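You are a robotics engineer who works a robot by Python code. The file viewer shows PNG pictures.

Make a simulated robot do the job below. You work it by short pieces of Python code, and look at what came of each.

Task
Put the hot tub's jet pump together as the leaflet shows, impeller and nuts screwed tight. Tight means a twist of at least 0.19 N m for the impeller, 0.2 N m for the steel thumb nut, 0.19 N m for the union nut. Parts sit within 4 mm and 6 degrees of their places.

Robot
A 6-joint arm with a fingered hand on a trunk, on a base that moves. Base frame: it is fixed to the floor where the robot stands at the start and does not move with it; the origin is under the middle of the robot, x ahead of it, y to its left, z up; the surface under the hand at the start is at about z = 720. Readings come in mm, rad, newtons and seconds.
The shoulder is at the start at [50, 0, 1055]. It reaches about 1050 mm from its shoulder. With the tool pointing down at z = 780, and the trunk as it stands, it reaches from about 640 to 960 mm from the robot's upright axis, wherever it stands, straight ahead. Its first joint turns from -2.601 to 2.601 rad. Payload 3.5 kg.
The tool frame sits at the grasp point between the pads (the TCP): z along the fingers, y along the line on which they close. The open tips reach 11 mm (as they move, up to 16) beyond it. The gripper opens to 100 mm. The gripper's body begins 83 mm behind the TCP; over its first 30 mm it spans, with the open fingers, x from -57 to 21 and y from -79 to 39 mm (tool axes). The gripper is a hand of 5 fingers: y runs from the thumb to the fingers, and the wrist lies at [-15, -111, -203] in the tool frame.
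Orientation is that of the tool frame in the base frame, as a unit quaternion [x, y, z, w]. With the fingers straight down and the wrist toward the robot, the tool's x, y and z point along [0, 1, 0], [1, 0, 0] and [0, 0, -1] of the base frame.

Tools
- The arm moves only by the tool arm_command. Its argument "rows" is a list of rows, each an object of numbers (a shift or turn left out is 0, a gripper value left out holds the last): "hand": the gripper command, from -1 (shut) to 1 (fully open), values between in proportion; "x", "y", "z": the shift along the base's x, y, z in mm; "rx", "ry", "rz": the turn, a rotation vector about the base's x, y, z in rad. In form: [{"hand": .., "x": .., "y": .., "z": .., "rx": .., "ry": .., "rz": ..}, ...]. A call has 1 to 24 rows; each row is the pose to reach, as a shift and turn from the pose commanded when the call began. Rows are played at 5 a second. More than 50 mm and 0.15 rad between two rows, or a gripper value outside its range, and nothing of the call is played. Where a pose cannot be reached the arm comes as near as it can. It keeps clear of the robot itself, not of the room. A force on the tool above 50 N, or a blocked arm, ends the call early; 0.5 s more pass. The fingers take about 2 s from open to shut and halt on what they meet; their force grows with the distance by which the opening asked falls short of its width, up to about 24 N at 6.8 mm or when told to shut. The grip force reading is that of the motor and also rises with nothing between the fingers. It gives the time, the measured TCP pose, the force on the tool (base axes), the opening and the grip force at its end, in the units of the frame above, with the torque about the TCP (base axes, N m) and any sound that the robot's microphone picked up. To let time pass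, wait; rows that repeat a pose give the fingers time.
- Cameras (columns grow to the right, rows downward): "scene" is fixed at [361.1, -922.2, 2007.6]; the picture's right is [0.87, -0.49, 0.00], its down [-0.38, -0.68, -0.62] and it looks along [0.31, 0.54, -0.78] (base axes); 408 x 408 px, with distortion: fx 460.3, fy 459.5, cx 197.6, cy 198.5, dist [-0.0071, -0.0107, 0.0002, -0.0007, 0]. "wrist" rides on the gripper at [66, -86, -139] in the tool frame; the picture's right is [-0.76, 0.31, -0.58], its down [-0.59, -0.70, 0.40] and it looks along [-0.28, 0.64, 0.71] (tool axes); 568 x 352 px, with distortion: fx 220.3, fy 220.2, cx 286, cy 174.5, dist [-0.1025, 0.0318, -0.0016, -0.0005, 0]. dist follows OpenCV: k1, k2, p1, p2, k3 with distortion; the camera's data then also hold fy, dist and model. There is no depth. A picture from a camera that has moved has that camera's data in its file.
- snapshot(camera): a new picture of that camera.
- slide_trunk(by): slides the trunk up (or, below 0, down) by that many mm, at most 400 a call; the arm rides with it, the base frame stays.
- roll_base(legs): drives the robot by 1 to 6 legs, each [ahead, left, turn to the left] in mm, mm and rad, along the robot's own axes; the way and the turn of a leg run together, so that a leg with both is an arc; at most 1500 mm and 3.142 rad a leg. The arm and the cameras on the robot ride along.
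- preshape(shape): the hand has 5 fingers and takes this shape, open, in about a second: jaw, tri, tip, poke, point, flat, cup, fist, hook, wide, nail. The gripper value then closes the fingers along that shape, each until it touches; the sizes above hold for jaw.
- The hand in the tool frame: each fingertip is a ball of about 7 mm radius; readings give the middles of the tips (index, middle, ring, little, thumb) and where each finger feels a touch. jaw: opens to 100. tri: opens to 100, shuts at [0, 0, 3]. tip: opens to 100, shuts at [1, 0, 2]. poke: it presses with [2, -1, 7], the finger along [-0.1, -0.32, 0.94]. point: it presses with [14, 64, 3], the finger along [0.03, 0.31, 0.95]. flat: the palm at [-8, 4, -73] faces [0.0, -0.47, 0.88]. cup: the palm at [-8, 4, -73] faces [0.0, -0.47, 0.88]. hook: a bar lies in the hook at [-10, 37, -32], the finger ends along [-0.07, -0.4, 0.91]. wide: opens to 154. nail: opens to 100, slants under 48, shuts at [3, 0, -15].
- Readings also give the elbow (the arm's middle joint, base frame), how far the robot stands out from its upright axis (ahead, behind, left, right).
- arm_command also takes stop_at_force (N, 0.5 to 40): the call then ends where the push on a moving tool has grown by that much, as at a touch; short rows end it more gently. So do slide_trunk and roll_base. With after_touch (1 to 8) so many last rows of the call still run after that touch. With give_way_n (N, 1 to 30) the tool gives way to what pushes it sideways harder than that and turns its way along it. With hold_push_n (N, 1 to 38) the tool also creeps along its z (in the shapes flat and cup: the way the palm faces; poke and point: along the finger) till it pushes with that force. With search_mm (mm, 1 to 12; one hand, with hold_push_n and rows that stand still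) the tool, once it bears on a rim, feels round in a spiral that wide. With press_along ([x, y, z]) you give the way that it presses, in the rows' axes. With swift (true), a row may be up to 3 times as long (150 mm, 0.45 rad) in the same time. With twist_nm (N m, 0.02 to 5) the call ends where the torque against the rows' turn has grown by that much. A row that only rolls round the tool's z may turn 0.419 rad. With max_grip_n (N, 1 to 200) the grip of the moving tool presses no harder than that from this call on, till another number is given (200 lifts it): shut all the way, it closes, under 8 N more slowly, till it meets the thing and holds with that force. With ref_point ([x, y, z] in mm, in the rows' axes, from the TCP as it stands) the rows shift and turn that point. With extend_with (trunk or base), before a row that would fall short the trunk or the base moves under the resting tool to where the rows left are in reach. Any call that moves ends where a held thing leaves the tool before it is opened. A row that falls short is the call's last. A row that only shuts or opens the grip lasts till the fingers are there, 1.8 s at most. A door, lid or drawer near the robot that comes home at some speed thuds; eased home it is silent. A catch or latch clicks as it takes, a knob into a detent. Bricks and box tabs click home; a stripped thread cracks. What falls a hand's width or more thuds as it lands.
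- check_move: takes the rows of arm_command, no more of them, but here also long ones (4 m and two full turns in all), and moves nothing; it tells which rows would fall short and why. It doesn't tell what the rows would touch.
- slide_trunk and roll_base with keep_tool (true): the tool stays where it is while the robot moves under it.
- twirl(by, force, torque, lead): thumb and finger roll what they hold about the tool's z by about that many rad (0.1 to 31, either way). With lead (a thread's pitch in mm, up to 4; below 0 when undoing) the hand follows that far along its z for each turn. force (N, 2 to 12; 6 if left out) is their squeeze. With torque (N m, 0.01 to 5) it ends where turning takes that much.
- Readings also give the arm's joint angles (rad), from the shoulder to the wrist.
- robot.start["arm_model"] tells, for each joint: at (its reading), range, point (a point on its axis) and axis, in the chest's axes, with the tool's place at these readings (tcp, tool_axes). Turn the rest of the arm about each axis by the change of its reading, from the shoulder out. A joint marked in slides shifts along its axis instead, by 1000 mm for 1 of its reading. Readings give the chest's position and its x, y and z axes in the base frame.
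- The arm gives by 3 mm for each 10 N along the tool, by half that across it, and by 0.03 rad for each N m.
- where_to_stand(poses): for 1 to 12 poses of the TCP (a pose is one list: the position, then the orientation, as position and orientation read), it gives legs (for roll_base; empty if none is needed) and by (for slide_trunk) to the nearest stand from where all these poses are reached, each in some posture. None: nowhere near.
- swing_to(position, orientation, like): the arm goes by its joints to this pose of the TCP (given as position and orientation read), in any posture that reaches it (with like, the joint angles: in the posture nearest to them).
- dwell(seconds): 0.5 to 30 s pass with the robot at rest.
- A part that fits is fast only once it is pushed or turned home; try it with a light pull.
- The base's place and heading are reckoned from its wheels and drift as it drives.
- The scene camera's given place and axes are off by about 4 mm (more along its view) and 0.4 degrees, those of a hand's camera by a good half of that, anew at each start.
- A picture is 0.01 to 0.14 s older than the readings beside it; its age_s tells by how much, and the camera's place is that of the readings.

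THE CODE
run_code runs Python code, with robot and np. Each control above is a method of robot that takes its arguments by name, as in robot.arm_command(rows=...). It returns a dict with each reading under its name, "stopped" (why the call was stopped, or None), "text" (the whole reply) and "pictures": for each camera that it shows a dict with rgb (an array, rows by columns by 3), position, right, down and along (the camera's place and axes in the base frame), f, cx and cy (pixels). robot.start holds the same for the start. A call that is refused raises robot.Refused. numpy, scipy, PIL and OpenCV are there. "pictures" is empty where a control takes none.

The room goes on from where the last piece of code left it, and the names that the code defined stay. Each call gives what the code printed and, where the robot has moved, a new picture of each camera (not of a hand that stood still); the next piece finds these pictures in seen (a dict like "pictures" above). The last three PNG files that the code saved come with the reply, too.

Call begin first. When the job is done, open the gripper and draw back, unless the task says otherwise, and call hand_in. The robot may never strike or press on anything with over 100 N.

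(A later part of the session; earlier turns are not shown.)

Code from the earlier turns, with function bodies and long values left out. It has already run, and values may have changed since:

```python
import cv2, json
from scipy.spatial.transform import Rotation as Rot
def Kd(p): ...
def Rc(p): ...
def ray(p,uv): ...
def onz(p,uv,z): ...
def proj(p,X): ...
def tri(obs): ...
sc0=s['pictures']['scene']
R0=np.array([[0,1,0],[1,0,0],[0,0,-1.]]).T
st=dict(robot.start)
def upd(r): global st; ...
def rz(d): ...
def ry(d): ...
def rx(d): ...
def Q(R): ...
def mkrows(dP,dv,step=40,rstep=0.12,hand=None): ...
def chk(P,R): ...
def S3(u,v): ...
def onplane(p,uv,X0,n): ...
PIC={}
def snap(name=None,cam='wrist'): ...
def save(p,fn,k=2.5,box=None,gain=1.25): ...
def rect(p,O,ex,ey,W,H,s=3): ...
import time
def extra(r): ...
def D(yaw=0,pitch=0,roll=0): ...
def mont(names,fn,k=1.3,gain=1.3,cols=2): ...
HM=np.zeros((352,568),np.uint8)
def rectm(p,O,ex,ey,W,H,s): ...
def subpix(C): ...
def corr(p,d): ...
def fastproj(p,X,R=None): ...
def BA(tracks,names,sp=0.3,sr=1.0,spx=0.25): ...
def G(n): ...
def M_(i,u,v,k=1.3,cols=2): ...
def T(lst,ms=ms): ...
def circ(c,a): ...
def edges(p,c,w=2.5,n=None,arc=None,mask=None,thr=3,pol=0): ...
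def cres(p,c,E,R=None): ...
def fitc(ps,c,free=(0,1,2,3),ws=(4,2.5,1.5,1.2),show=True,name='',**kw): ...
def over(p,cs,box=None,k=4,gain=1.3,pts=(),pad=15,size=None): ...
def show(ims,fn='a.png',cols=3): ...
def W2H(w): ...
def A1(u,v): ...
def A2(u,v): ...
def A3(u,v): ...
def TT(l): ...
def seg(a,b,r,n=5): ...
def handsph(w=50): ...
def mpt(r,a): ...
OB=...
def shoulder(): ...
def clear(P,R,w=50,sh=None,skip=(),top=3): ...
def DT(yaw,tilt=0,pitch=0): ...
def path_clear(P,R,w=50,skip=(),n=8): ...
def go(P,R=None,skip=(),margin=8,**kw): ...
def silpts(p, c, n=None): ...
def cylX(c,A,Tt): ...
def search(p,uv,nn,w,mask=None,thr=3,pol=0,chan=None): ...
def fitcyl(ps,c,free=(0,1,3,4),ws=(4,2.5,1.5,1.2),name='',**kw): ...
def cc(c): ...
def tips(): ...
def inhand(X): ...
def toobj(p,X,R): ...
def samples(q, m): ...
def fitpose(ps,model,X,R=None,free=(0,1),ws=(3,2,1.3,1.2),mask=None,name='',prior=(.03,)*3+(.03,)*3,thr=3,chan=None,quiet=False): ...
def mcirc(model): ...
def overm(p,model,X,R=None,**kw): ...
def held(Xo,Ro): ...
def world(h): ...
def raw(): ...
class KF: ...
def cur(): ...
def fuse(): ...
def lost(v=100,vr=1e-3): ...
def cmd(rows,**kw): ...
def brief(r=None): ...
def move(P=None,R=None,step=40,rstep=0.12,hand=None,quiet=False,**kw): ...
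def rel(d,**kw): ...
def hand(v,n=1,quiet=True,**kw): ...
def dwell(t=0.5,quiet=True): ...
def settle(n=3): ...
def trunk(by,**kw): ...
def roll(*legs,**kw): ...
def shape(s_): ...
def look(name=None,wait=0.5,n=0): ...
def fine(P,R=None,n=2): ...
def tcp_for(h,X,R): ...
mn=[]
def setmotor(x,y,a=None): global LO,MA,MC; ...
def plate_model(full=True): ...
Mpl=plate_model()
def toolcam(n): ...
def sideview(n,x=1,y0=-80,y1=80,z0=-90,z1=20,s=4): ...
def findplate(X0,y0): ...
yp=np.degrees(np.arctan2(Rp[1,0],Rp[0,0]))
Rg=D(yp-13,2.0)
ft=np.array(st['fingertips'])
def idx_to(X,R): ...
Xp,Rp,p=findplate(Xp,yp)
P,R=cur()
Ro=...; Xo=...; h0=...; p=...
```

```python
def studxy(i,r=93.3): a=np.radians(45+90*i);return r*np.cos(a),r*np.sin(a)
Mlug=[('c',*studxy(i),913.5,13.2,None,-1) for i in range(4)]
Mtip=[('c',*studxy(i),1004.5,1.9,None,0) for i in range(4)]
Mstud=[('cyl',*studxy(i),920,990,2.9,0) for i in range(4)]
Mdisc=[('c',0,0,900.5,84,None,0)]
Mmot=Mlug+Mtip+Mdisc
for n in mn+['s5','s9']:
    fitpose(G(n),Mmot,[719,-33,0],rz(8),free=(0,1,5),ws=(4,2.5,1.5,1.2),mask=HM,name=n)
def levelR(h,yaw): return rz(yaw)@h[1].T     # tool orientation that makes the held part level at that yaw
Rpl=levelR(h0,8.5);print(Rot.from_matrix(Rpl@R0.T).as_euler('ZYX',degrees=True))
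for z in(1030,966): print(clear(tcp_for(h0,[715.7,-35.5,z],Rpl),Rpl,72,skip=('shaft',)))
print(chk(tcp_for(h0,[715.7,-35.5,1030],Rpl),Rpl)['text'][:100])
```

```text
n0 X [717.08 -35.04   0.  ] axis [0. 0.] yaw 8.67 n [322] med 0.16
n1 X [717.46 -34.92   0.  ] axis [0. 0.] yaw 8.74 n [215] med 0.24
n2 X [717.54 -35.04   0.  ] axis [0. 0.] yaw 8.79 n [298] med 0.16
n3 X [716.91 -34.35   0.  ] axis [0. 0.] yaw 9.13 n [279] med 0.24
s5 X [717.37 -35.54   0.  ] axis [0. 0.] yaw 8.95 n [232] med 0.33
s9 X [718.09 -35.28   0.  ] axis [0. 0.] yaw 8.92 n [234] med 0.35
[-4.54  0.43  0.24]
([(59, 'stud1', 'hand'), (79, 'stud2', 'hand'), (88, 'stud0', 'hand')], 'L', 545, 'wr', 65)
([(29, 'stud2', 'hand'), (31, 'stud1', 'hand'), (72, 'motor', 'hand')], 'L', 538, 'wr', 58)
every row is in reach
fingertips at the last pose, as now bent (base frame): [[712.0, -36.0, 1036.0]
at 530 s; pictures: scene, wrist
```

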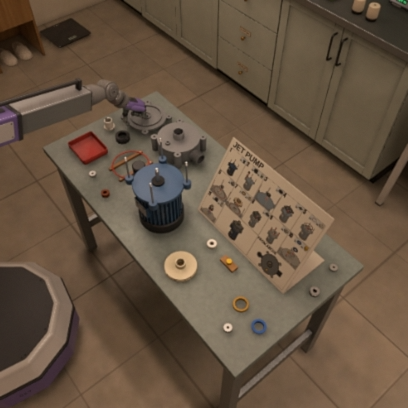

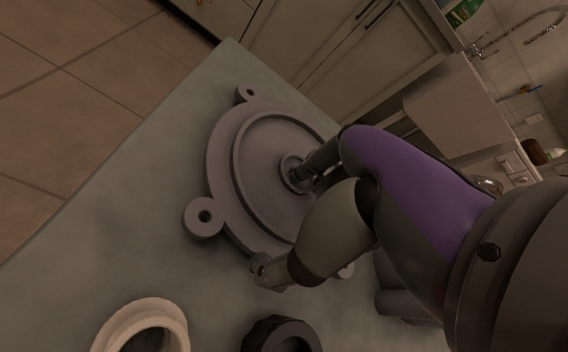

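```python
def spline(wps,R=None,step=25,ease=True):
    P0,Rr=cur();R=Rr if R is None else R
    W=np.vstack([P0]+[np.array(w,float) for w in wps]);s_=np.r_[0,np.cumsum(np.linalg.norm(np.diff(W,axis=0),axis=1))]
    n=min(24,max(3,int(np.ceil(s_[-1]/step))+3));v=np.minimum(1,np.minimum(np.arange(1,n+1),np.arange(n,0,-1))/3.);t=np.cumsum(v)/v.sum()
    dv=Rot.from_matrix(R@Rr.T).as_rotvec();rows=[]
    for a in t:
        X=np.array([np.interp(a*s_[-1],s_,W[:,k]) for k in range(3)])-P0;b=dv*a
        rows.append(dict(x=X[0],y=X[1],z=X[2],rx=b[0],ry=b[1],rz=b[2]))
    r=cmd(rows);brief(r);return r
Pt=tcp_for(h0,[715.7,-35.5,1030],Rpl)
r=spline([[842,436,800],[830,410,870],[720,210,1035],[700,150,1042],Pt],Rpl,step=32)
p=look('pl1')
Xo,Ro=fitpose(p,Mpl,*world(h0),free=(0,1,2,3,4,5),name='held',ws=(3,2,1.2));h0=held(Xo,Ro);print(h0[0])
def maskof(p,X,R,cs,base=HM):
    m=base.copy();q=toobj(p,X,R)
    for c in cs: cv2.fillPoly(m,[fastproj(q,circ(c,np.linspace(0,6.28,50))).round().astype(np.int32)],1)
    return m
plc=[[0,0,z,86] for z in(0,9)]+[[*studxy(i),z,16] for i in range(4) for z in(0,9)]
mk=maskof(p,Xo,Ro,plc)
Xm,Rm_=fitpose(p,Mmot,[715.7,-35.5,0],rz(8.5),free=(0,1,5),ws=(5,3,2,1.2),mask=mk,name='motor')
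show([overm(p,Mmot,Xm,Rm_,box=(60,70,360,352),k=2.6,gain=1.6),overm(p,Mpl,Xo,Ro,box=(60,70,360,352),k=2.6,gain=1.6)])
```

```text
P [758.8 280.  978.7] ypr [-0.6  1.1 -0. ] F [0.0, 0.2, 1.3] M [0.0, -0.01, 0.02] w 29.7 g 0.1 stopped in row 13: the held thing left the tool; the commanded pose is now the measured one
held X [806.08 279.25 968.98] axis [ 1.5 -0.8] yaw 11.41 n [53] med 0.21
[-0.18 47.7   8.98]
motor X [717.49 -36.04   0.  ] axis [0. 0.] yaw 9.42 n [57] med 0.22
at 534 s; pictures: scene, wrist, a.png
```

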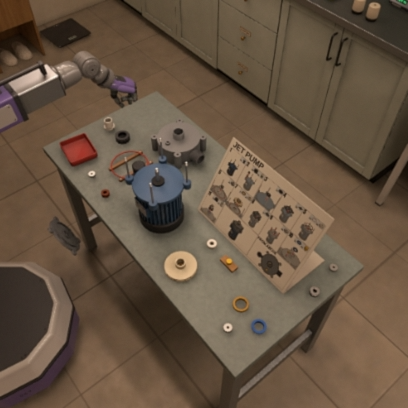

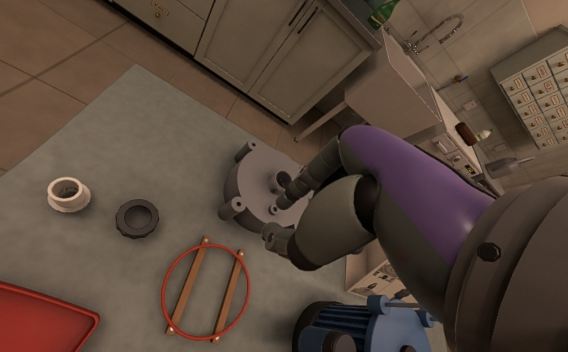

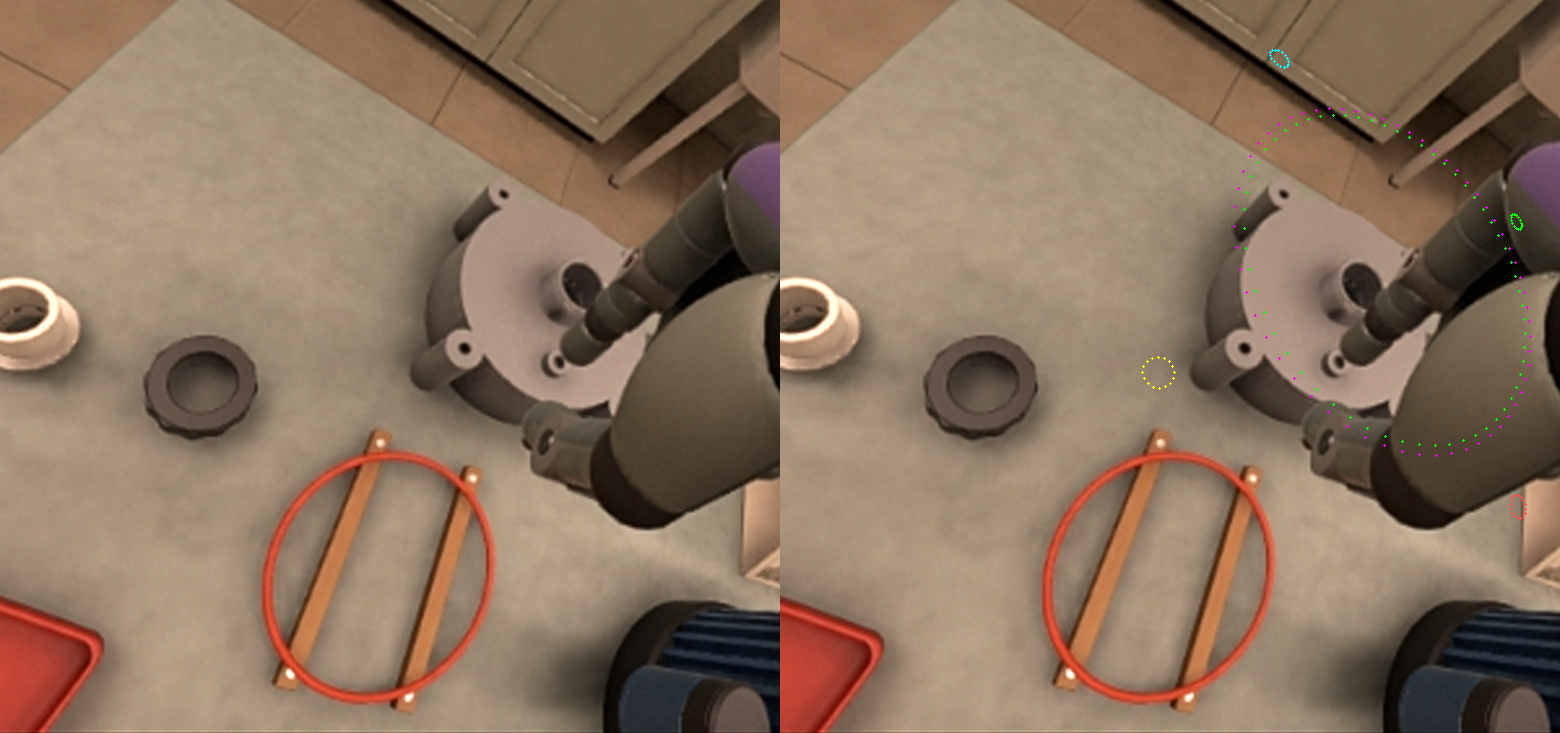

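```python
dwell(3,quiet=False)
sc1=snap('sc1','scene')
show([over(sc0,[],(0,90,200,408),k=3.3,gain=1.4),over(sc1,[],(0,90,200,408),k=3.3,gain=1.4)])
```

```text
P [758.5 279.9 978.9] ypr [-0.6  1.   0.2] F [0.4, 0.4, 0.2] M [0.01, 0.0, -0.01] w 10.5 g 0.0 mean force: [-0.04, -0.05, 0.0] | heard: thud
at 538 s; pictures: scene, wrist, a.png
```

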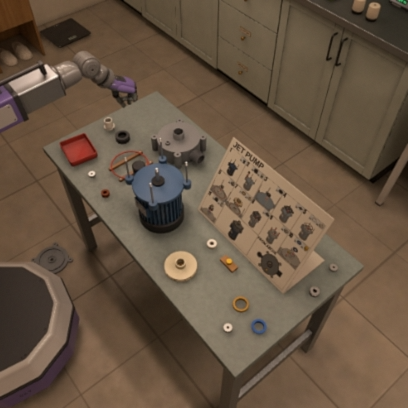

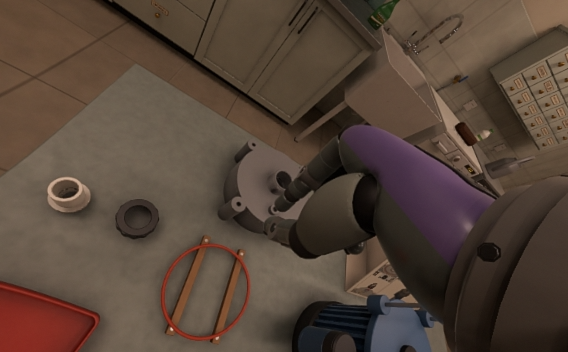

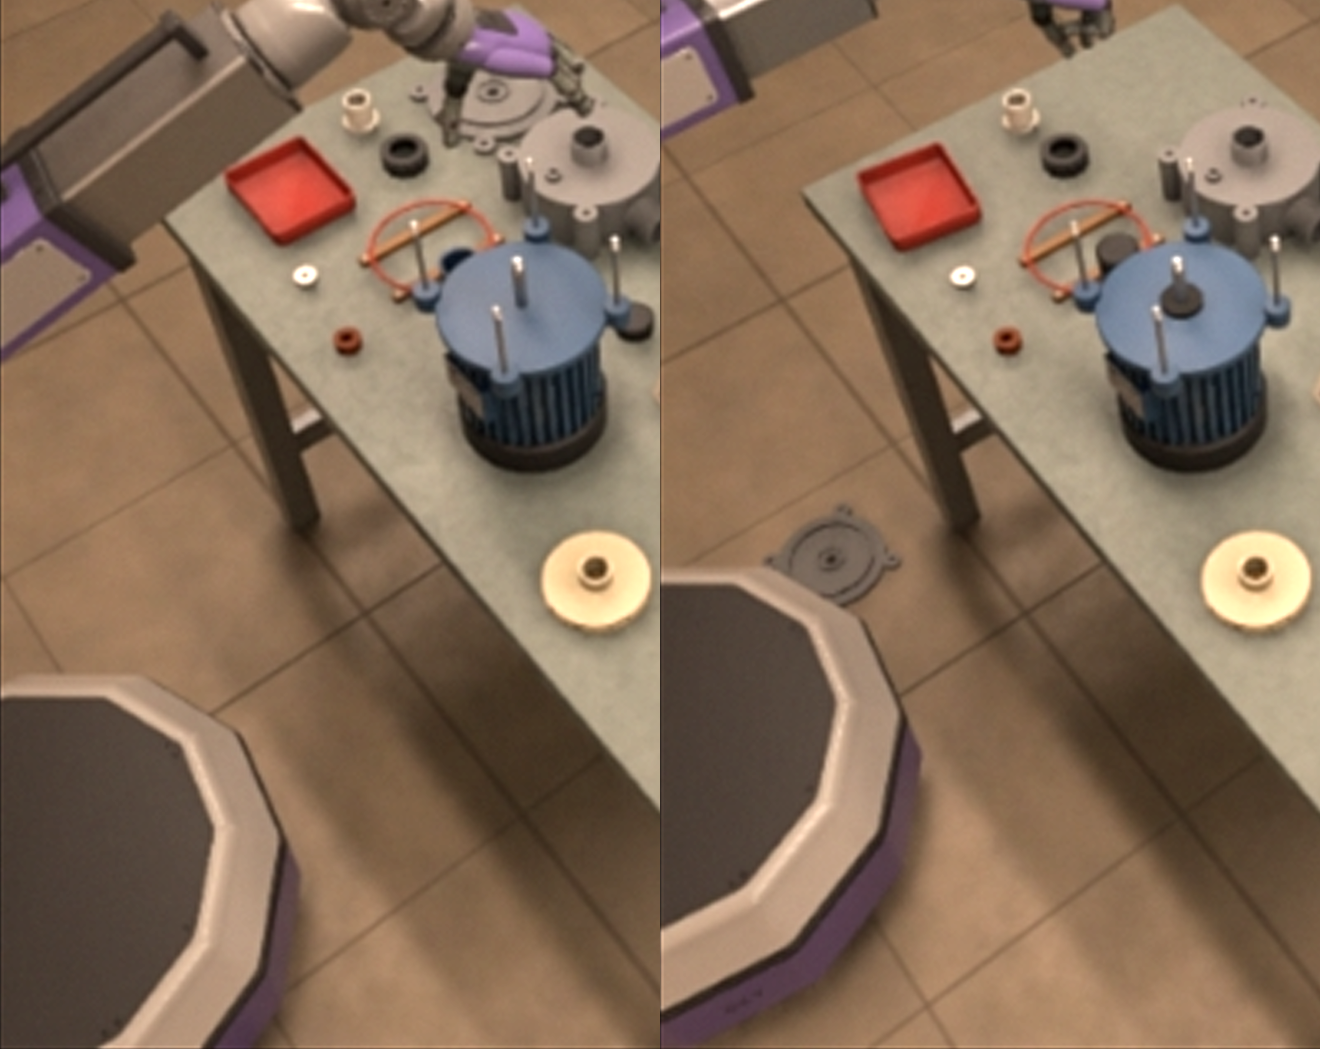

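```python
def SC(u,v,i=1): return ((u-660*i+.5)/3.3-.5,90+(v+.5)/3.3-.5)
print('plate',onz(sc1,SC(830,558),9),'leg',onz(sc1,SC(965,528),0))
t0=np.array([onz(sc0,SC(*q,0),742) for q in[(227,176),(301,138),(355,197),(281,236)]]);t1=np.array([onz(sc1,SC(*q),742) for q in[(858,172),(940,144),(980,210),(897,241)]])
print(t0.mean(0),t1.mean(0),[np.degrees(np.arctan2(*(t[1]+t[2]-t[0]-t[3])[1::-1])) for t in(t0,t1)])
shape('tri');hand(W2H(78),2,max_grip_n=200)
go([760,380,830],D(10));p=look('u1',n=1)
go([757,384,790],D(10),skip=('union',));p2=look('u2',n=1)
Mun=[('c',0,0,24,18.3,None,0),('c',0,0,24,27.5,'far',1)]
Xu,_=fitpose([p,p2],Mun,[757,384,720],ws=(5,3,2,1.2),name='union')
show([overm(q,Mun,Xu,size=450,pad=15,gain=1.8) for q in(p,p2)])
```

```text
plate [310.38 488.69   9.  ] leg [510.13 444.57   0.  ]
[613.29 391.63 742.  ] [577.5  402.45 742.  ] [np.float64(10.053832848897684), np.float64(-0.7730728019566186)]
P [760.3 379.8 830.1] ypr [10.  0. -0.] F [-0.2, -0.2, -0.5] M [0.01, -0.01, 0.03] w 79.0 g 0.1 
P [757.1 383.9 790.1] ypr [10.  0.  0.] F [-0.9, -0.9, 0.1] M [-0.01, 0.0, 0.05] w 79.0 g 0.0 
union X [758.25 384.37 720.  ] axis [0. 0.] yaw 0.0 n [133, 146] med 0.25
at 546 s; pictures: scene, wrist, a.png
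```

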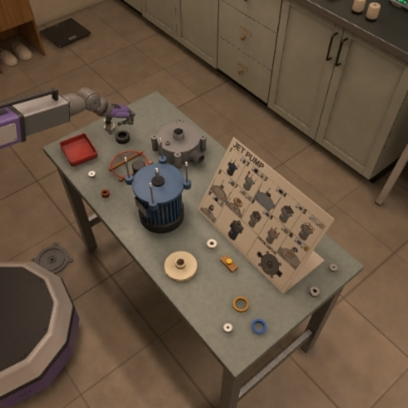

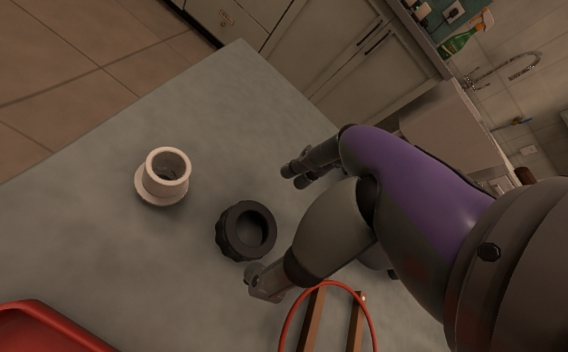

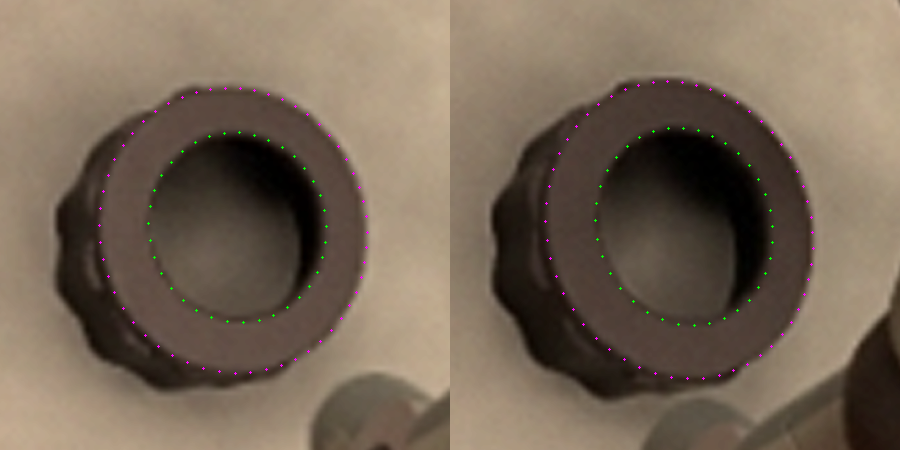

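```python
def shut(f,n=5,tries=4):
    for i in range(tries):
        r=hand(-1,n,max_grip_n=f)
        if r['grip_force']>0.75*f: break
    brief(r);return r
Rg=D(10)
move(np.array([*Xu[:2],733])-Rg@[0,-2,3.5],Rg,step=8,stop_at_force=3)
shut(12)
p=look('u3');Xo,Ro=fitpose(p,Mun,Xu,name='union');hU=held(Xo,Ro);print(hU[0])
rel([0,0,30],step=10);OB.pop('union');OB.pop('plate');OB['tray']=(580,395,720,745,85)
go([700,330,900],D(20),step=30)
go([600,420,1060],D(25),step=30)
roll((-100,-20,0))
print(st['joint angles'])
```

```text
P [760.2 384.6 736.4] ypr [10.  0.  0.] F [1.1, -0.7, 0.1] M [0.04, 0.02, 0.0] w 79.0 g 0.0 
P [760.2 384.5 736.5] ypr [10.  0.  0.] F [0.5, 0.9, 0.1] M [-0.03, 0.01, 0.03] w 50.1 g 11.6 mean force: [0.17, 0.05, 0.19] | touch: [[8.0, 26.5, 4.4], [-6.8, 26.2, 3.6], -, -, [0.2, -30.8, 2.6]]
union X [760.39 384.64 720.  ] axis [0. 0.] yaw 0.0 n [116] med 0.31
[ 0.09  0.18 16.46]
P [760.3 384.8 766.7] ypr [10.  0.  0.] F [-0.2, 1.1, 0.1] M [0.01, -0.03, 0.03] w 49.6 g 12.1 touch: [[8.0, 27.0, 4.0], [-7.3, 26.3, 3.6], -, -, [-0.3, -30.3, 3.0]]
P [699.9 329.7 900.1] ypr [20.  0.  0.] F [-0.7, -0.1, 0.1] M [0.01, 0.01, 0.0] w 49.5 g 11.6 touch: [[8.1, 26.9, 4.7], [-7.1, 26.8, 3.9], -, -, [-0.3, -29.7, 3.1]]
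P [ 599.9  419.8 1060.6] ypr [25.  -0.1 -0.1] F [-0.2, 0.6, -1.1] M [0.0, 0.0, -0.02] w 49.7 g 12.3 touch: [[8.4, 27.7, 4.4], [-7.1, 27.3, 4.5], -, -, [1.5, -29.5, 2.8]]
P [ 518.9  403.8 1061.1] ypr [25.1 -0.1 -0.2] F [0.4, -0.5, -0.3] M [0.02, 0.02, 0.0] w 49.7 g 12.2 touch: [[7.0, 27.1, 3.4], [-6.9, 27.0, 4.4], -, -, [-0.3, -30.4, 3.0]] | stops so far: 1 | stopped in leg 1: the robot was blocked (the scanner: something stands in the base's way); the commanded pose is now the measured one
base [-61.3, 164.9, -0.006]
[-0.391, 1.803, 0.0, 0.003, 0.031, -1.155, -0.056]
at 561 s; pictures: scene, wrist
```

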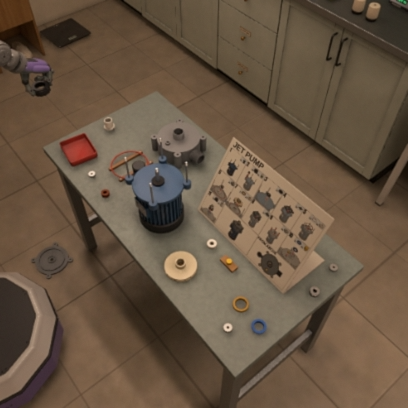

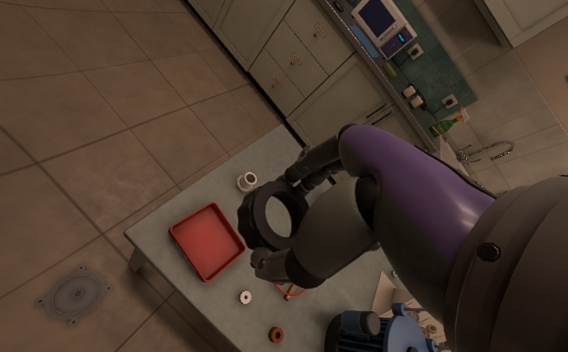

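```python
go([440,600,1080],D(60),step=30)
go([250,740,1100],D(125,-15),step=30);p=look('b1')
save(p,'a.png',2.2)
```

```text
P [ 440.4  600.5 1080.3] ypr [60.   0.1 -0. ] F [0.8, 0.3, 0.7] M [0.01, 0.0, -0.01] w 49.7 g 12.3 touch: [[6.1, 27.6, 4.4], [-6.7, 26.8, 4.1], -, -, [-0.2, -29.7, 2.6]] | stops so far: 1
P [ 250.1  739.4 1100. ] ypr [125.1 -15.    0.1] F [1.1, -0.7, -0.1] M [0.01, -0.01, 0.0] w 49.7 g 11.9 touch: [[6.9, 26.8, 4.5], [-7.3, 26.4, 3.5], -, -, [0.4, -30.8, 3.2]] | stops so far: 1
at 567 s; pictures: scene, wrist, a.png
```

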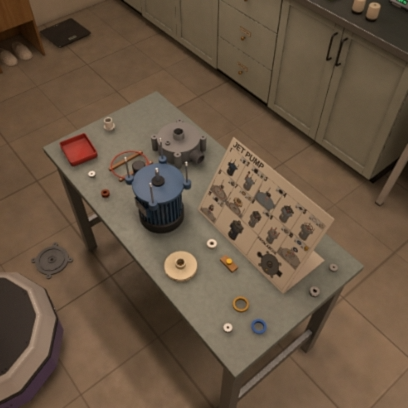

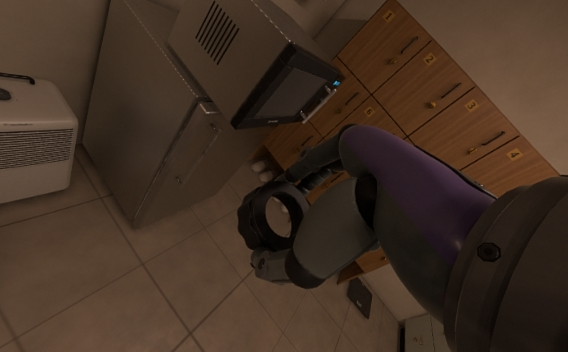

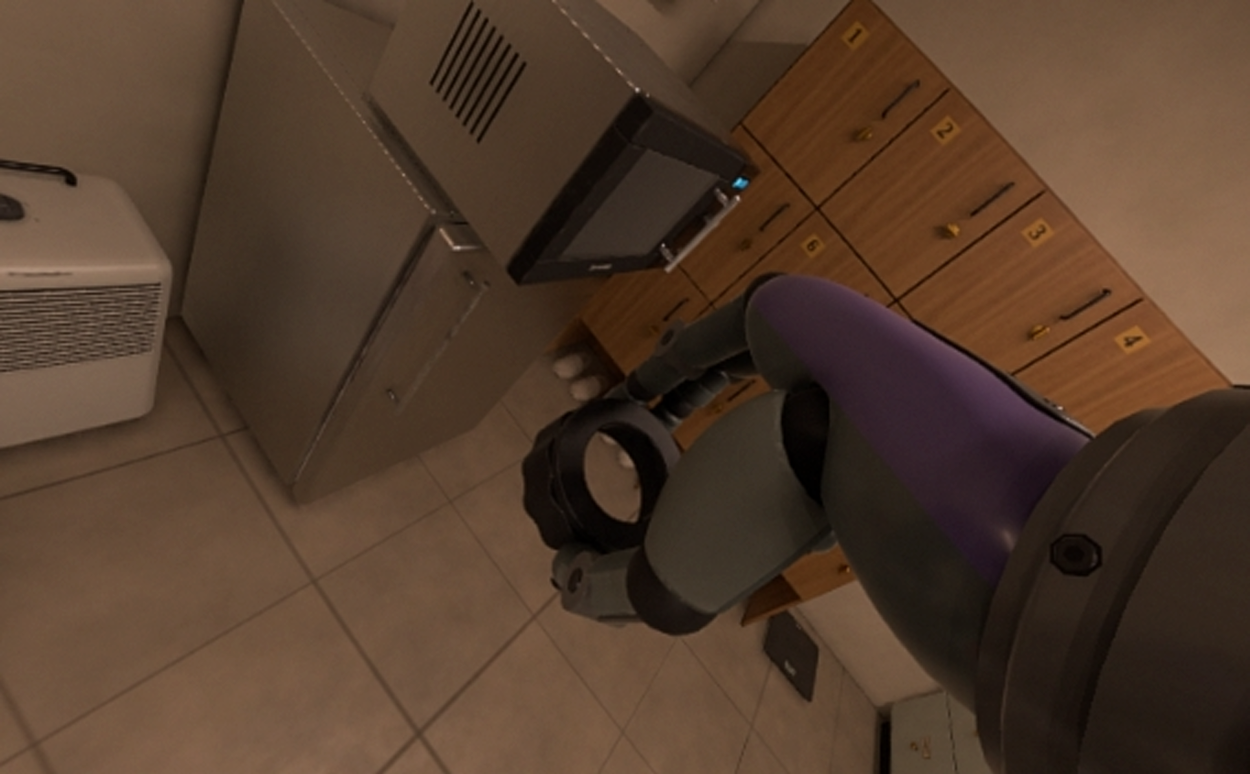

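```python
for n,q in dict(fr=(296,500),fr2=(475,425),wall=(180,320),heat=(150,415),heat2=(0,445)).items(): print(n,onz(p,A1(*q),0))
print(st['stands out'])
for yaw in(30,55):
    print(robot.where_to_stand(poses=[[310,489,12,*Q(D(yaw))],[180,520,12,*Q(D(yaw))],[310,489,300,*Q(D(yaw))]])['text'])
```

```text
fr [-175.82 1022.45    0.  ]
fr2 [-252.88 1594.37    0.  ]
wall [-719.59  930.13    0.  ]
heat [-458.17  820.13    0.  ]
heat2 [-435.89  625.13    0.  ]
[480.0, 350.0, 628.0, 310.0]
legs: [[0.0, -150.0, 0.0]]
by: -500.0
legs: [[0.0, -150.0, 0.0]]
by: -500.0
at 567 s; pictures: scene, wrist
```

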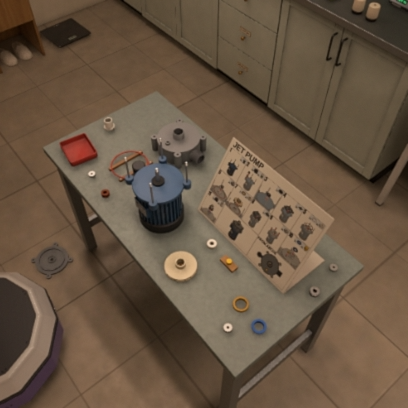

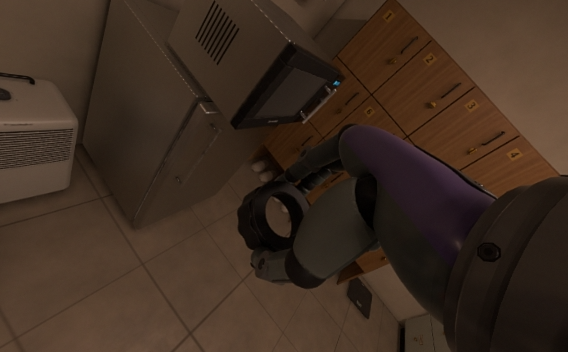

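```python
go([290,760,1100],D(65),step=30)
roll((90,-290,0))
print(st['stands out'],st['joint angles'])
move([200,520,1000],D(70),step=30)
trunk(-320);print(st['stands out'])
trunk(-280);print(st['stands out'],st['joint angles'])
p=look('f1',n=1)
```

```text
P [ 290.1  760.1 1099.4] ypr [64.9 -0.1 -0. ] F [-0.5, 0.2, 0.2] M [-0.02, -0.02, 0.0] w 49.7 g 11.7 touch: [[7.4, 26.6, 3.9], [-8.6, 27.3, 4.1], -, -, [0.5, -29.8, 3.1]] | stops so far: 1
P [ 380.9  464.5 1098.6] ypr [64.8 -0.3 -0.2] F [0.6, 0.4, 0.3] M [-0.01, -0.01, 0.0] w 49.7 g 11.9 touch: [[8.0, 27.2, 4.1], [-7.7, 27.3, 4.6], -, -, [0.1, -30.0, 2.6]] | stops so far: 1
base [24.0, -127.7, -0.014]
[416.0, 349.0, 652.0, 310.0] [-1.07, 1.834, 0.0, 0.094, 0.044, -1.185, -0.073]
P [ 199.4  520.1 1000.8] ypr [69.9 -0.1  0.1] F [0.7, 0.6, -0.2] M [0.02, 0.01, -0.02] w 49.1 g 11.7 touch: [[7.6, 27.1, 4.3], [-7.0, 27.2, 4.0], -, -, [-0.4, -30.0, 2.7]] | stops so far: 1
P [200.7 520.5 682.3] ypr [69.9 -0.1  0.1] F [-0.6, 0.2, -0.4] M [-0.01, 0.02, 0.01] w 49.0 g 12.2 touch: [[7.6, 28.2, 5.1], [-6.8, 27.2, 4.7], -, -, [2.3, -30.4, 2.3]] | stops so far: 1
chest [23.8, -125.7, 833.6]
[310.0, 349.0, 708.0, 310.0]
P [201.1 520.  401. ] ypr [69.9 -0.1  0.1] F [0.2, 1.0, 0.3] M [-0.03, -0.02, 0.01] w 49.0 g 11.5 touch: [[7.9, 28.0, 4.3], [-6.6, 26.8, 3.6], -, -, [1.0, -29.4, 3.3]] | stops so far: 1
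chest [24.2, -126.1, 554.3]
[310.0, 349.0, 708.0, 310.0] [-1.393, 1.665, 0.0, 0.07, -0.115, -1.026, 0.192]
at 584 s; pictures: scene, wrist
```

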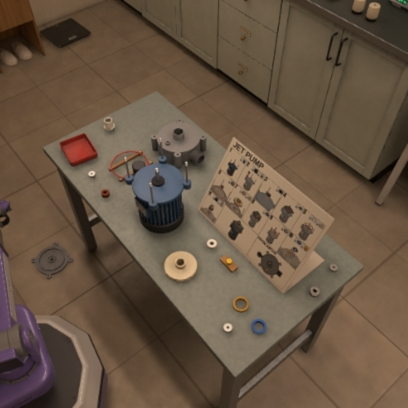

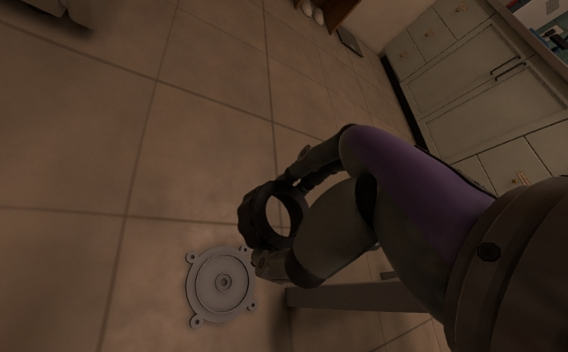

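```python
X0=onz(p,(223.5,282),8);hs=[onz(p,q,9) for q in[(191,258),(196.5,322),(251,307)]];print(X0,[np.degrees(np.arctan2(*(h-X0)[1::-1])).round(1) for h in hs])
y0=np.degrees(np.arctan2(*(hs[0]-X0)[1::-1]))-45
Xp,Rp=fitpose(p,Mpl,[*X0[:2],0.4],rz(y0),free=(0,1,5),name='plate',mask=HM)
NUT=Xp+[-165,25,0];NUT[2]=0
Rn=D(75)
go(tcp_for(hU,NUT+[0,0,150],Rn),Rn,step=30)
go(tcp_for(hU,NUT+[0,0,12],Rn),Rn,step=20,stop_at_force=4)
r=rel([0,0,-20],step=1.5,stop_at_force=3);dwell(0.5,quiet=False);print(world(hU)[0],st['joint angles'])
```

```text
[311.09 490.46   8.  ] [np.float64(152.9), np.float64(-119.9), np.float64(-33.6)]
plate X [310.52 490.82   0.4 ] axis [0. 0.] yaw 105.53 n [116] med 0.08
P [158.  518.2 217.5] ypr [73.9  0.1 -0. ] F [0.7, -0.1, -0.7] M [0.01, 0.0, -0.02] w 24.0 g 0.1 heard: thud | stops so far: 1 | stopped in row 9: the held thing left the tool; the commanded pose is now the measured one
Traceback (most recent call last):
  File "code75", line 7, in <module>
    go(tcp_for(hU,NUT+[0,0,150],Rn),Rn,step=30)
    ~~^^^^^^^^^^^^^^^^^^^^^^^^^^^^^^^^^^^^^^^^^
  File "code18", line 16, in go
    if r['stopped']: raise Exception('stopped')
                     ^^^^^^^^^^^^^^^^^^^^^^^^^^
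Exception: stopped
at 586 s; pictures: scene, wrist
```

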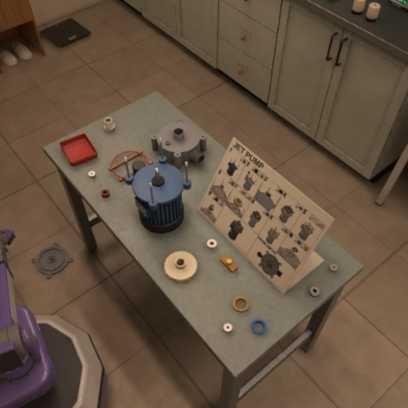

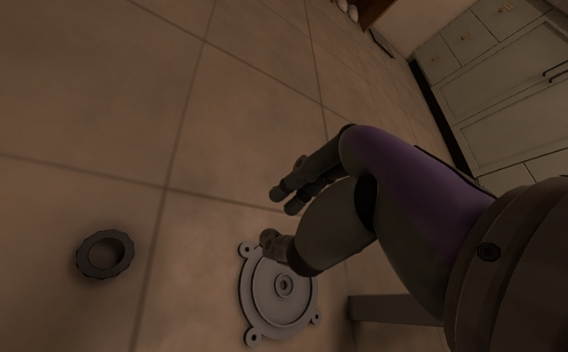

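```python
dwell(1,quiet=False);pf=look('f2')
show([over(PIC[n],[],(220,150,330,290),k=4,gain=g) for n,g in(('u3',2),('b1',3),('f1',3.5))]+[over(pf,[],(60,210,150,300),k=4.8,gain=3)],cols=4)
for n in('u3','b1','f1'): print(PIC[n]['tips'][[0,1,4]].tolist())
```

```text
P [158.3 518.1 217.9] ypr [73.8  0.1 -0. ] F [-0.1, 0.1, -0.8] M [0.0, -0.01, 0.0] w 0.1 g 11.8 mean force: [0.04, -0.11, -0.25] | stops so far: 1
[[9.1, 31.0, 4.4], [-8.7, 31.2, 4.2], [-0.1, -36.4, 3.3]]
[[7.7, 31.3, 3.9], [-8.7, 31.2, 4.2], [-0.5, -35.0, 3.0]]
[[9.6, 31.8, 3.2], [-7.5, 31.8, 4.3], [-0.5, -35.0, 3.0]]
at 588 s; pictures: scene, wrist, a.png
```

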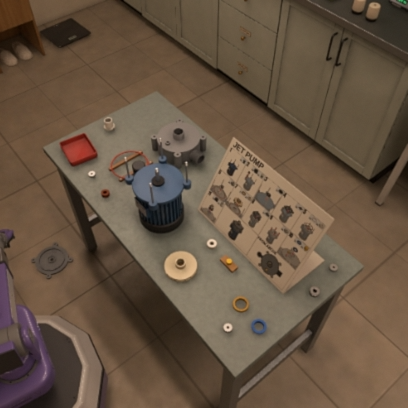

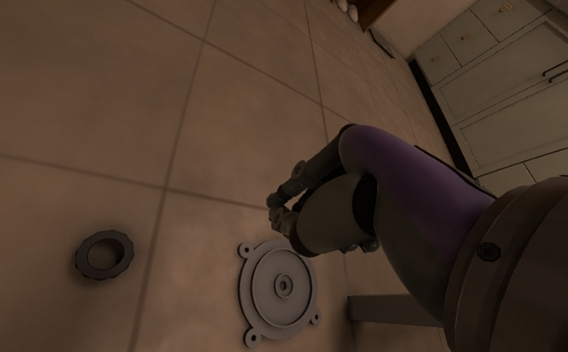

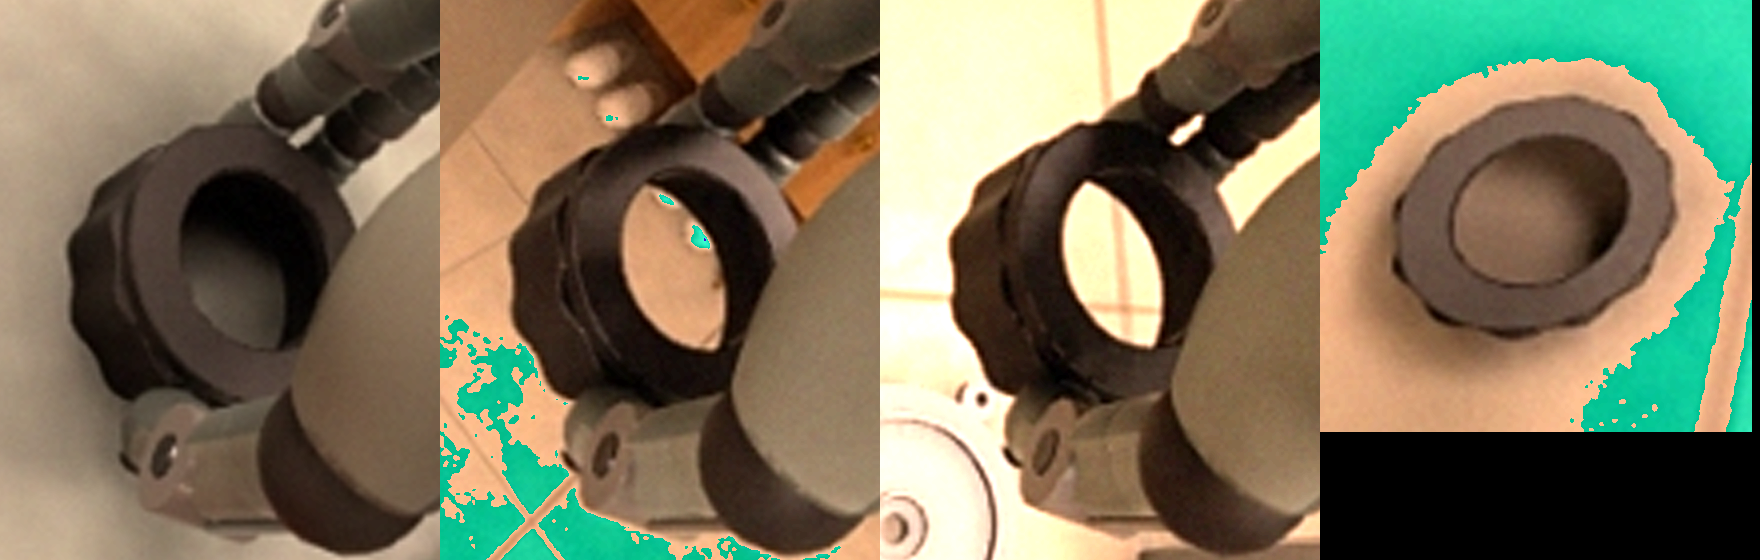

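```python
_over=over
def over(p,cs,box=None,k=4,gain=1.3,**kw): return _over(p,cs,box,k,float(gain),**kw)
Xu,_=fitpose(pf,Mun,[*onz(pf,(106,252),24)[:2],0],name='union')
hand(W2H(78),3)
Rn=D(80)
go([Xu[0]+10,Xu[1]-10,90],Rn,step=30);p=look('f3',n=1);Xu,_=fitpose(p,Mun,Xu,name='union',free=(0,1,2))
show([overm(p,Mun,Xu,size=450,pad=15,gain=2.2)])
```

```text
union X [ 43.45 486.89   0.  ] axis [0. 0.] yaw 0.0 n [85] med 0.33
P [ 53.1 476.7  90.6] ypr [80.  -0.1 -0. ] F [-0.5, 0.1, -0.5] M [0.04, -0.04, -0.02] w 76.9 g 0.1 stops so far: 1
union X [ 45.28 487.    -1.56] axis [0. 0.] yaw 0.0 n [140] med 0.14
at 594 s; pictures: scene, wrist, a.png
```

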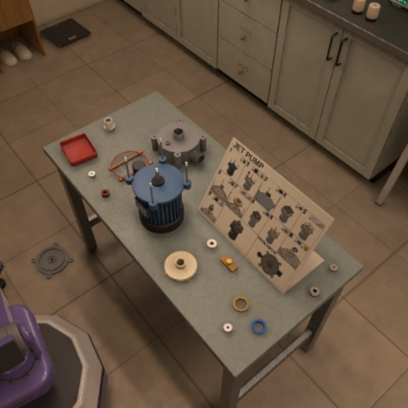

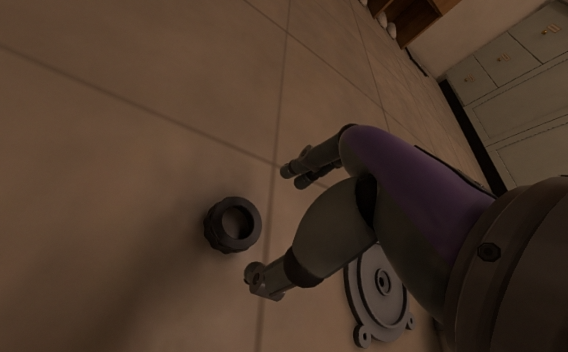

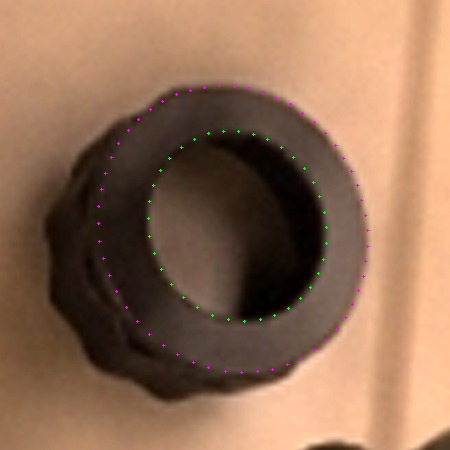

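```python
move(np.array([*Xu[:2],12])-Rn@[0,-1,3.5],Rn,step=8,stop_at_force=3)
shut(12)
p=look('f4');Xo,Ro=fitpose(p,Mun,Xu,name='union');hU=held(Xo,Ro);print(hU[0])
rel([0,0,10],step=5,quiet=True)
import re
def touch(r=None):
    m=re.search(r'touch: (.*)',(r or st)['text']);return m.group(1) if m else ''
log=[]
for i in range(24):
    d=[(0,120,0),(0,-120,0),(0,0,45),(0,0,-45),(-100,0,0),(100,0,0)][i%6]
    r=rel(d,step=30,quiet=True)
    print(i,r['time'],r['gripper_width'],r['grip_force'],touch(r))
    if r['stopped']: break
```

```text
P [ 45.4 487.8  15.2] ypr [80.  0.  0.] F [-0.2, -0.3, -0.3] M [-0.03, 0.0, 0.02] w 76.9 g 0.0 stops so far: 1
P [ 45.4 487.8  15. ] ypr [80.  0.  0.] F [-0.2, -0.9, -0.7] M [0.02, 0.0, 0.02] w 53.6 g 11.8 mean force: [-0.08, -0.01, 0.0] | touch: [[6.1, 27.4, 2.2], [-7.7, 26.8, 3.8], -, -, [-0.2, -29.1, 3.2]] | stops so far: 1
union X [ 46.09 488.84  -1.56] axis [0. 0.] yaw 0.0 n [97] med 0.39
[-0.55  1.24 16.43]
0 602.5 49.9 11.8 [[7.1, 26.8, 4.4], [-7.5, 26.7, 4.1], -, -, [-0.8, -29.6, 2.8]]
1 603.8 49.9 12.2 [[6.3, 27.1, 4.1], [-7.9, 27.1, 3.6], -, -, [0.1, -30.3, 3.1]]
2 604.7 49.9 12.4 [[6.8, 27.0, 4.5], [-8.6, 27.0, 3.9], -, -, [0.3, -29.8, 2.6]]
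3 605.6 49.9 12.1 [[7.4, 26.5, 4.0], [-7.8, 26.7, 3.5], -, -, [0.1, -30.3, 2.5]]
4 606.8 49.9 11.8 [[6.7, 26.9, 4.1], [-7.9, 27.5, 4.1], -, -, [0.9, -30.0, 2.8]]
5 608.1 49.9 12.0 [[6.5, 27.4, 3.1], [-9.2, 27.1, 3.6], -, -, [-1.9, -28.7, 3.1]]
6 609.3 49.8 13.0 [[6.7, 27.6, 4.0], [-8.2, 27.8, 4.2], -, -, [-0.2, -29.9, 2.7]]
7 610.6 49.8 11.9 [[6.9, 26.6, 4.2], [-7.6, 27.5, 4.3], -, -, [-1.6, -30.0, 3.2]]
8 611.5 49.8 12.0 [[7.0, 27.9, 4.2], [-7.7, 27.2, 3.9], -, -, [-0.5, -28.7, 2.4]]
9 612.4 49.8 12.5 [[6.9, 28.3, 3.4], [-7.5, 27.7, 4.4], -, -, [0.2, -28.8, 3.3]]
10 613.6 50.0 11.9 [[7.3, 28.0, 4.0], [-9.0, 26.7, 3.9], -, -, [-1.1, -29.5, 2.7]]
11 614.9 50.0 11.9 [[7.0, 27.7, 4.2], [-8.7, 27.3, 4.2], -, -, [-0.7, -29.0, 3.2]]
12 616.2 49.8 12.4 [[6.7, 26.7, 3.9], [-8.6, 26.3, 4.2], -, -, [-1.2, -30.1, 2.9]]
13 617.6 49.5 11.6 [[7.0, 26.9, 3.9], [-8.5, 26.7, 4.3], -, -, [-0.5, -29.9, 2.7]]
14 618.3 49.5 12.2 [[7.3, 26.4, 3.9], [-9.2, 27.4, 4.0], -, -, [-0.8, -29.8, 3.7]]
15 619.1 49.5 12.2 [[6.6, 27.8, 4.1], [-9.3, 27.0, 3.9], -, -, [-1.7, -29.1, 2.3]]
16 620.4 49.7 11.8 [[6.6, 28.0, 3.5], [-7.7, 27.2, 4.3], -, -, [0.6, -28.8, 3.8]]
17 621.7 49.7 11.9 [[7.5, 28.6, 3.7], [-9.2, 27.4, 4.1], -, -, [0.4, -28.3, 3.3]]
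18 622.9 49.7 11.6 [[6.9, 27.4, 4.1], [-9.1, 26.7, 4.0], -, -, [0.3, -28.9, 2.9]]
19 624.2 49.7 11.6 [[6.4, 28.1, 4.0], [-8.3, 27.6, 4.2], -, -, [-0.8, -29.5, 3.7]]
20 625.1 49.7 11.7 [[6.4, 28.0, 4.0], [-9.4, 27.4, 4.2], -, -, [0.0, -29.0, 2.8]]
21 625.8 49.7 12.5 [[7.5, 27.8, 4.0], [-8.4, 26.8, 3.9], -, -, [-0.3, -29.4, 3.3]]
22 627.1 49.7 12.2 [[6.8, 28.3, 3.9], [-8.6, 27.6, 4.0], -, -, [0.7, -29.3, 2.9]]
23 628.3 50.4 11.5 [[7.2, 27.2, 3.6], [-8.9, 27.1, 3.7], -, -, [-1.3, -28.2, 3.5]]
at 628 s; pictures: scene, wrist
```

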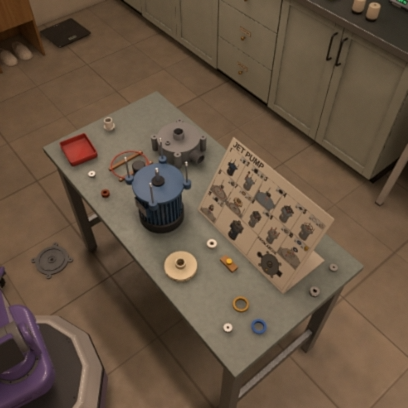

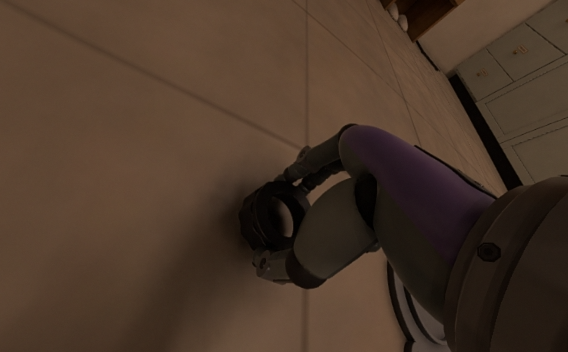

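```python
t0=time.time();Pn=cur()[0];rng=np.random.default_rng(0);w0_=st['gripper_width'];n=0
for i in range(70):
    P=Pn+[rng.uniform(-120,60),rng.uniform(-10,220),rng.uniform(0,45)]
    r=move(P,D(85+rng.uniform(-10,10)),step=rng.choice([15,30,45]),quiet=True)
    tc=touch(r)
    if abs(r['gripper_width']-w0_)>1.2 or tc.count('[')!=4 or abs(r['grip_force']-12)>1.5 or i%15==0: print(i,r['time'],r['gripper_width'],r['grip_force'],tc)
    w0_=r['gripper_width']
    if r['stopped']: break
print(time.time()-t0)
```

```text
0 629.4 50.4 12.0 [[8.4, 27.2, 4.1], [-8.1, 27.3, 3.7], -, -, [-0.3, -28.3, 2.1]]
15 648.8 51.3 12.1 [[7.0, 28.4, 4.1], [-8.4, 27.8, 4.3], -, -, [-1.2, -28.9, 3.4]]
29 667.2 51.3 12.3 [[8.0, 27.2, 3.6], [-8.8, 26.9, 3.5], -, -, [0.3, -29.3, 2.7]]
30 668.0 51.3 11.8 [[7.8, 26.3, 3.2], [-8.7, 27.0, 4.2], -, -, [-0.3, -29.7, 2.9]]
32 669.9 49.2 11.8 [[7.8, 27.0, 3.8], [-8.3, 27.1, 5.0], -, -, [-0.7, -29.0, 2.9]]
39 681.1 52.1 12.2 [[7.5, 27.1, 3.3], [-9.0, 26.5, 3.9], -, -, [-0.1, -29.9, 3.6]]
45 691.0 47.7 12.2 [[6.5, 23.0, 3.8], [-8.2, 26.3, 3.5], -, -, [-0.7, -30.0, 2.8]]
57 707.7 46.2 12.1 [[6.5, 23.8, 3.9], [-7.7, 26.6, 3.6], -, -, [0.1, -28.8, 3.8]]
60 713.1 46.2 12.4 [[6.1, 24.6, 3.7], [-7.5, 27.0, 4.0], -, -, [-0.1, -29.6, 3.6]]
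69 724.3 44.6 11.6 [[7.6, 23.9, 4.0], [-9.1, 27.7, 3.7], -, -, [-0.4, -28.8, 2.5]]
123.53401613235474
at 724 s; pictures: scene, wrist
```

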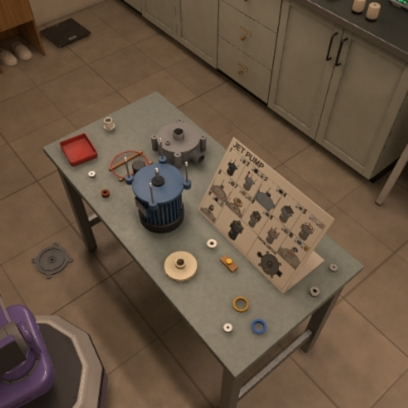

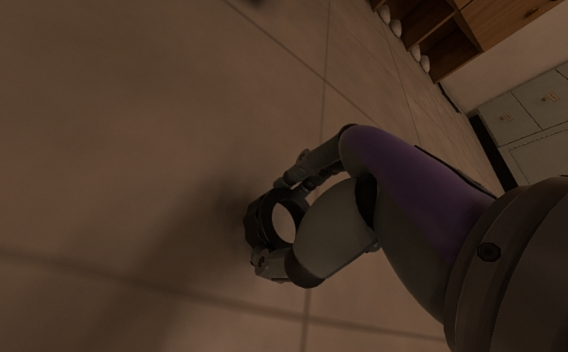

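```python
Rn=D(85)
move([140,540,40],Rn,step=20)
r=rel([0,0,-32],step=1.5,stop_at_force=3)
hand(W2H(76),3,max_grip_n=200);rel([0,0,60],step=20)
p=look('f5',n=1);Xu,_=fitpose(p,Mun,[140,540,-0.5],name='union',ws=(6,4,2,1.2))
shape('tip');hand(W2H(70),2);hand(W2H(84),5)
Rg=D(92.5,2.2)
go([312,430,70],Rg,step=30)
Xp,Rp,p2=findplate([310.5,490.8,0.4],105.5)
fitpose(p2,Mpl,Xp,Rp,free=(0,1,2,5),name='plate z')
show([overm(p,Mun,Xu,size=450,pad=15,gain=2.2),overm(p2,Mpl,Xp,Rp,size=450,pad=15,gain=2.2)])
```

```text
P [140.  539.4  40.4] ypr [84.9 -0.  -0.1] F [0.2, 0.3, -0.4] M [-0.02, -0.03, 0.0] w 47.8 g 12.0 touch: [[6.4, 23.5, 3.6], [-9.1, 26.6, 4.1], -, -, [-1.1, -28.7, 2.5]] | stops so far: 1
P [140.1 539.5  18.9] ypr [84.9 -0.  -0.1] F [0.1, 0.1, 0.2] M [-0.02, -0.01, -0.04] w 47.8 g 12.2 touch: [[7.2, 23.7, 4.2], [-9.2, 27.2, 3.8], -, -, [-0.4, -28.5, 3.1]] | stops so far: 1 | stopped in row 17: force
P [140.3 539.3  78.6] ypr [84.8  0.  -0.2] F [-0.2, -0.6, 0.2] M [0.01, 0.01, 0.0] w 75.9 g 0.1 stops so far: 1
union X [138.08 542.78  -0.5 ] axis [0. 0.] yaw 0.0 n [46] med 0.36
P [311.9 429.9  69.9] ypr [92.9  2.1  0.6] F [0.3, 0.3, 0.5] M [0.0, -0.01, -0.02] w 85.2 g 0.0 stops so far: 1
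plate X [311.65 489.7    0.4 ] axis [0. 0.] yaw 105.49 n [182] med 0.17
plate z X [311.64 489.7    0.41] axis [0. 0.] yaw 105.48 n [183] med 0.17
at 744 s; pictures: scene, wrist, a.png
```

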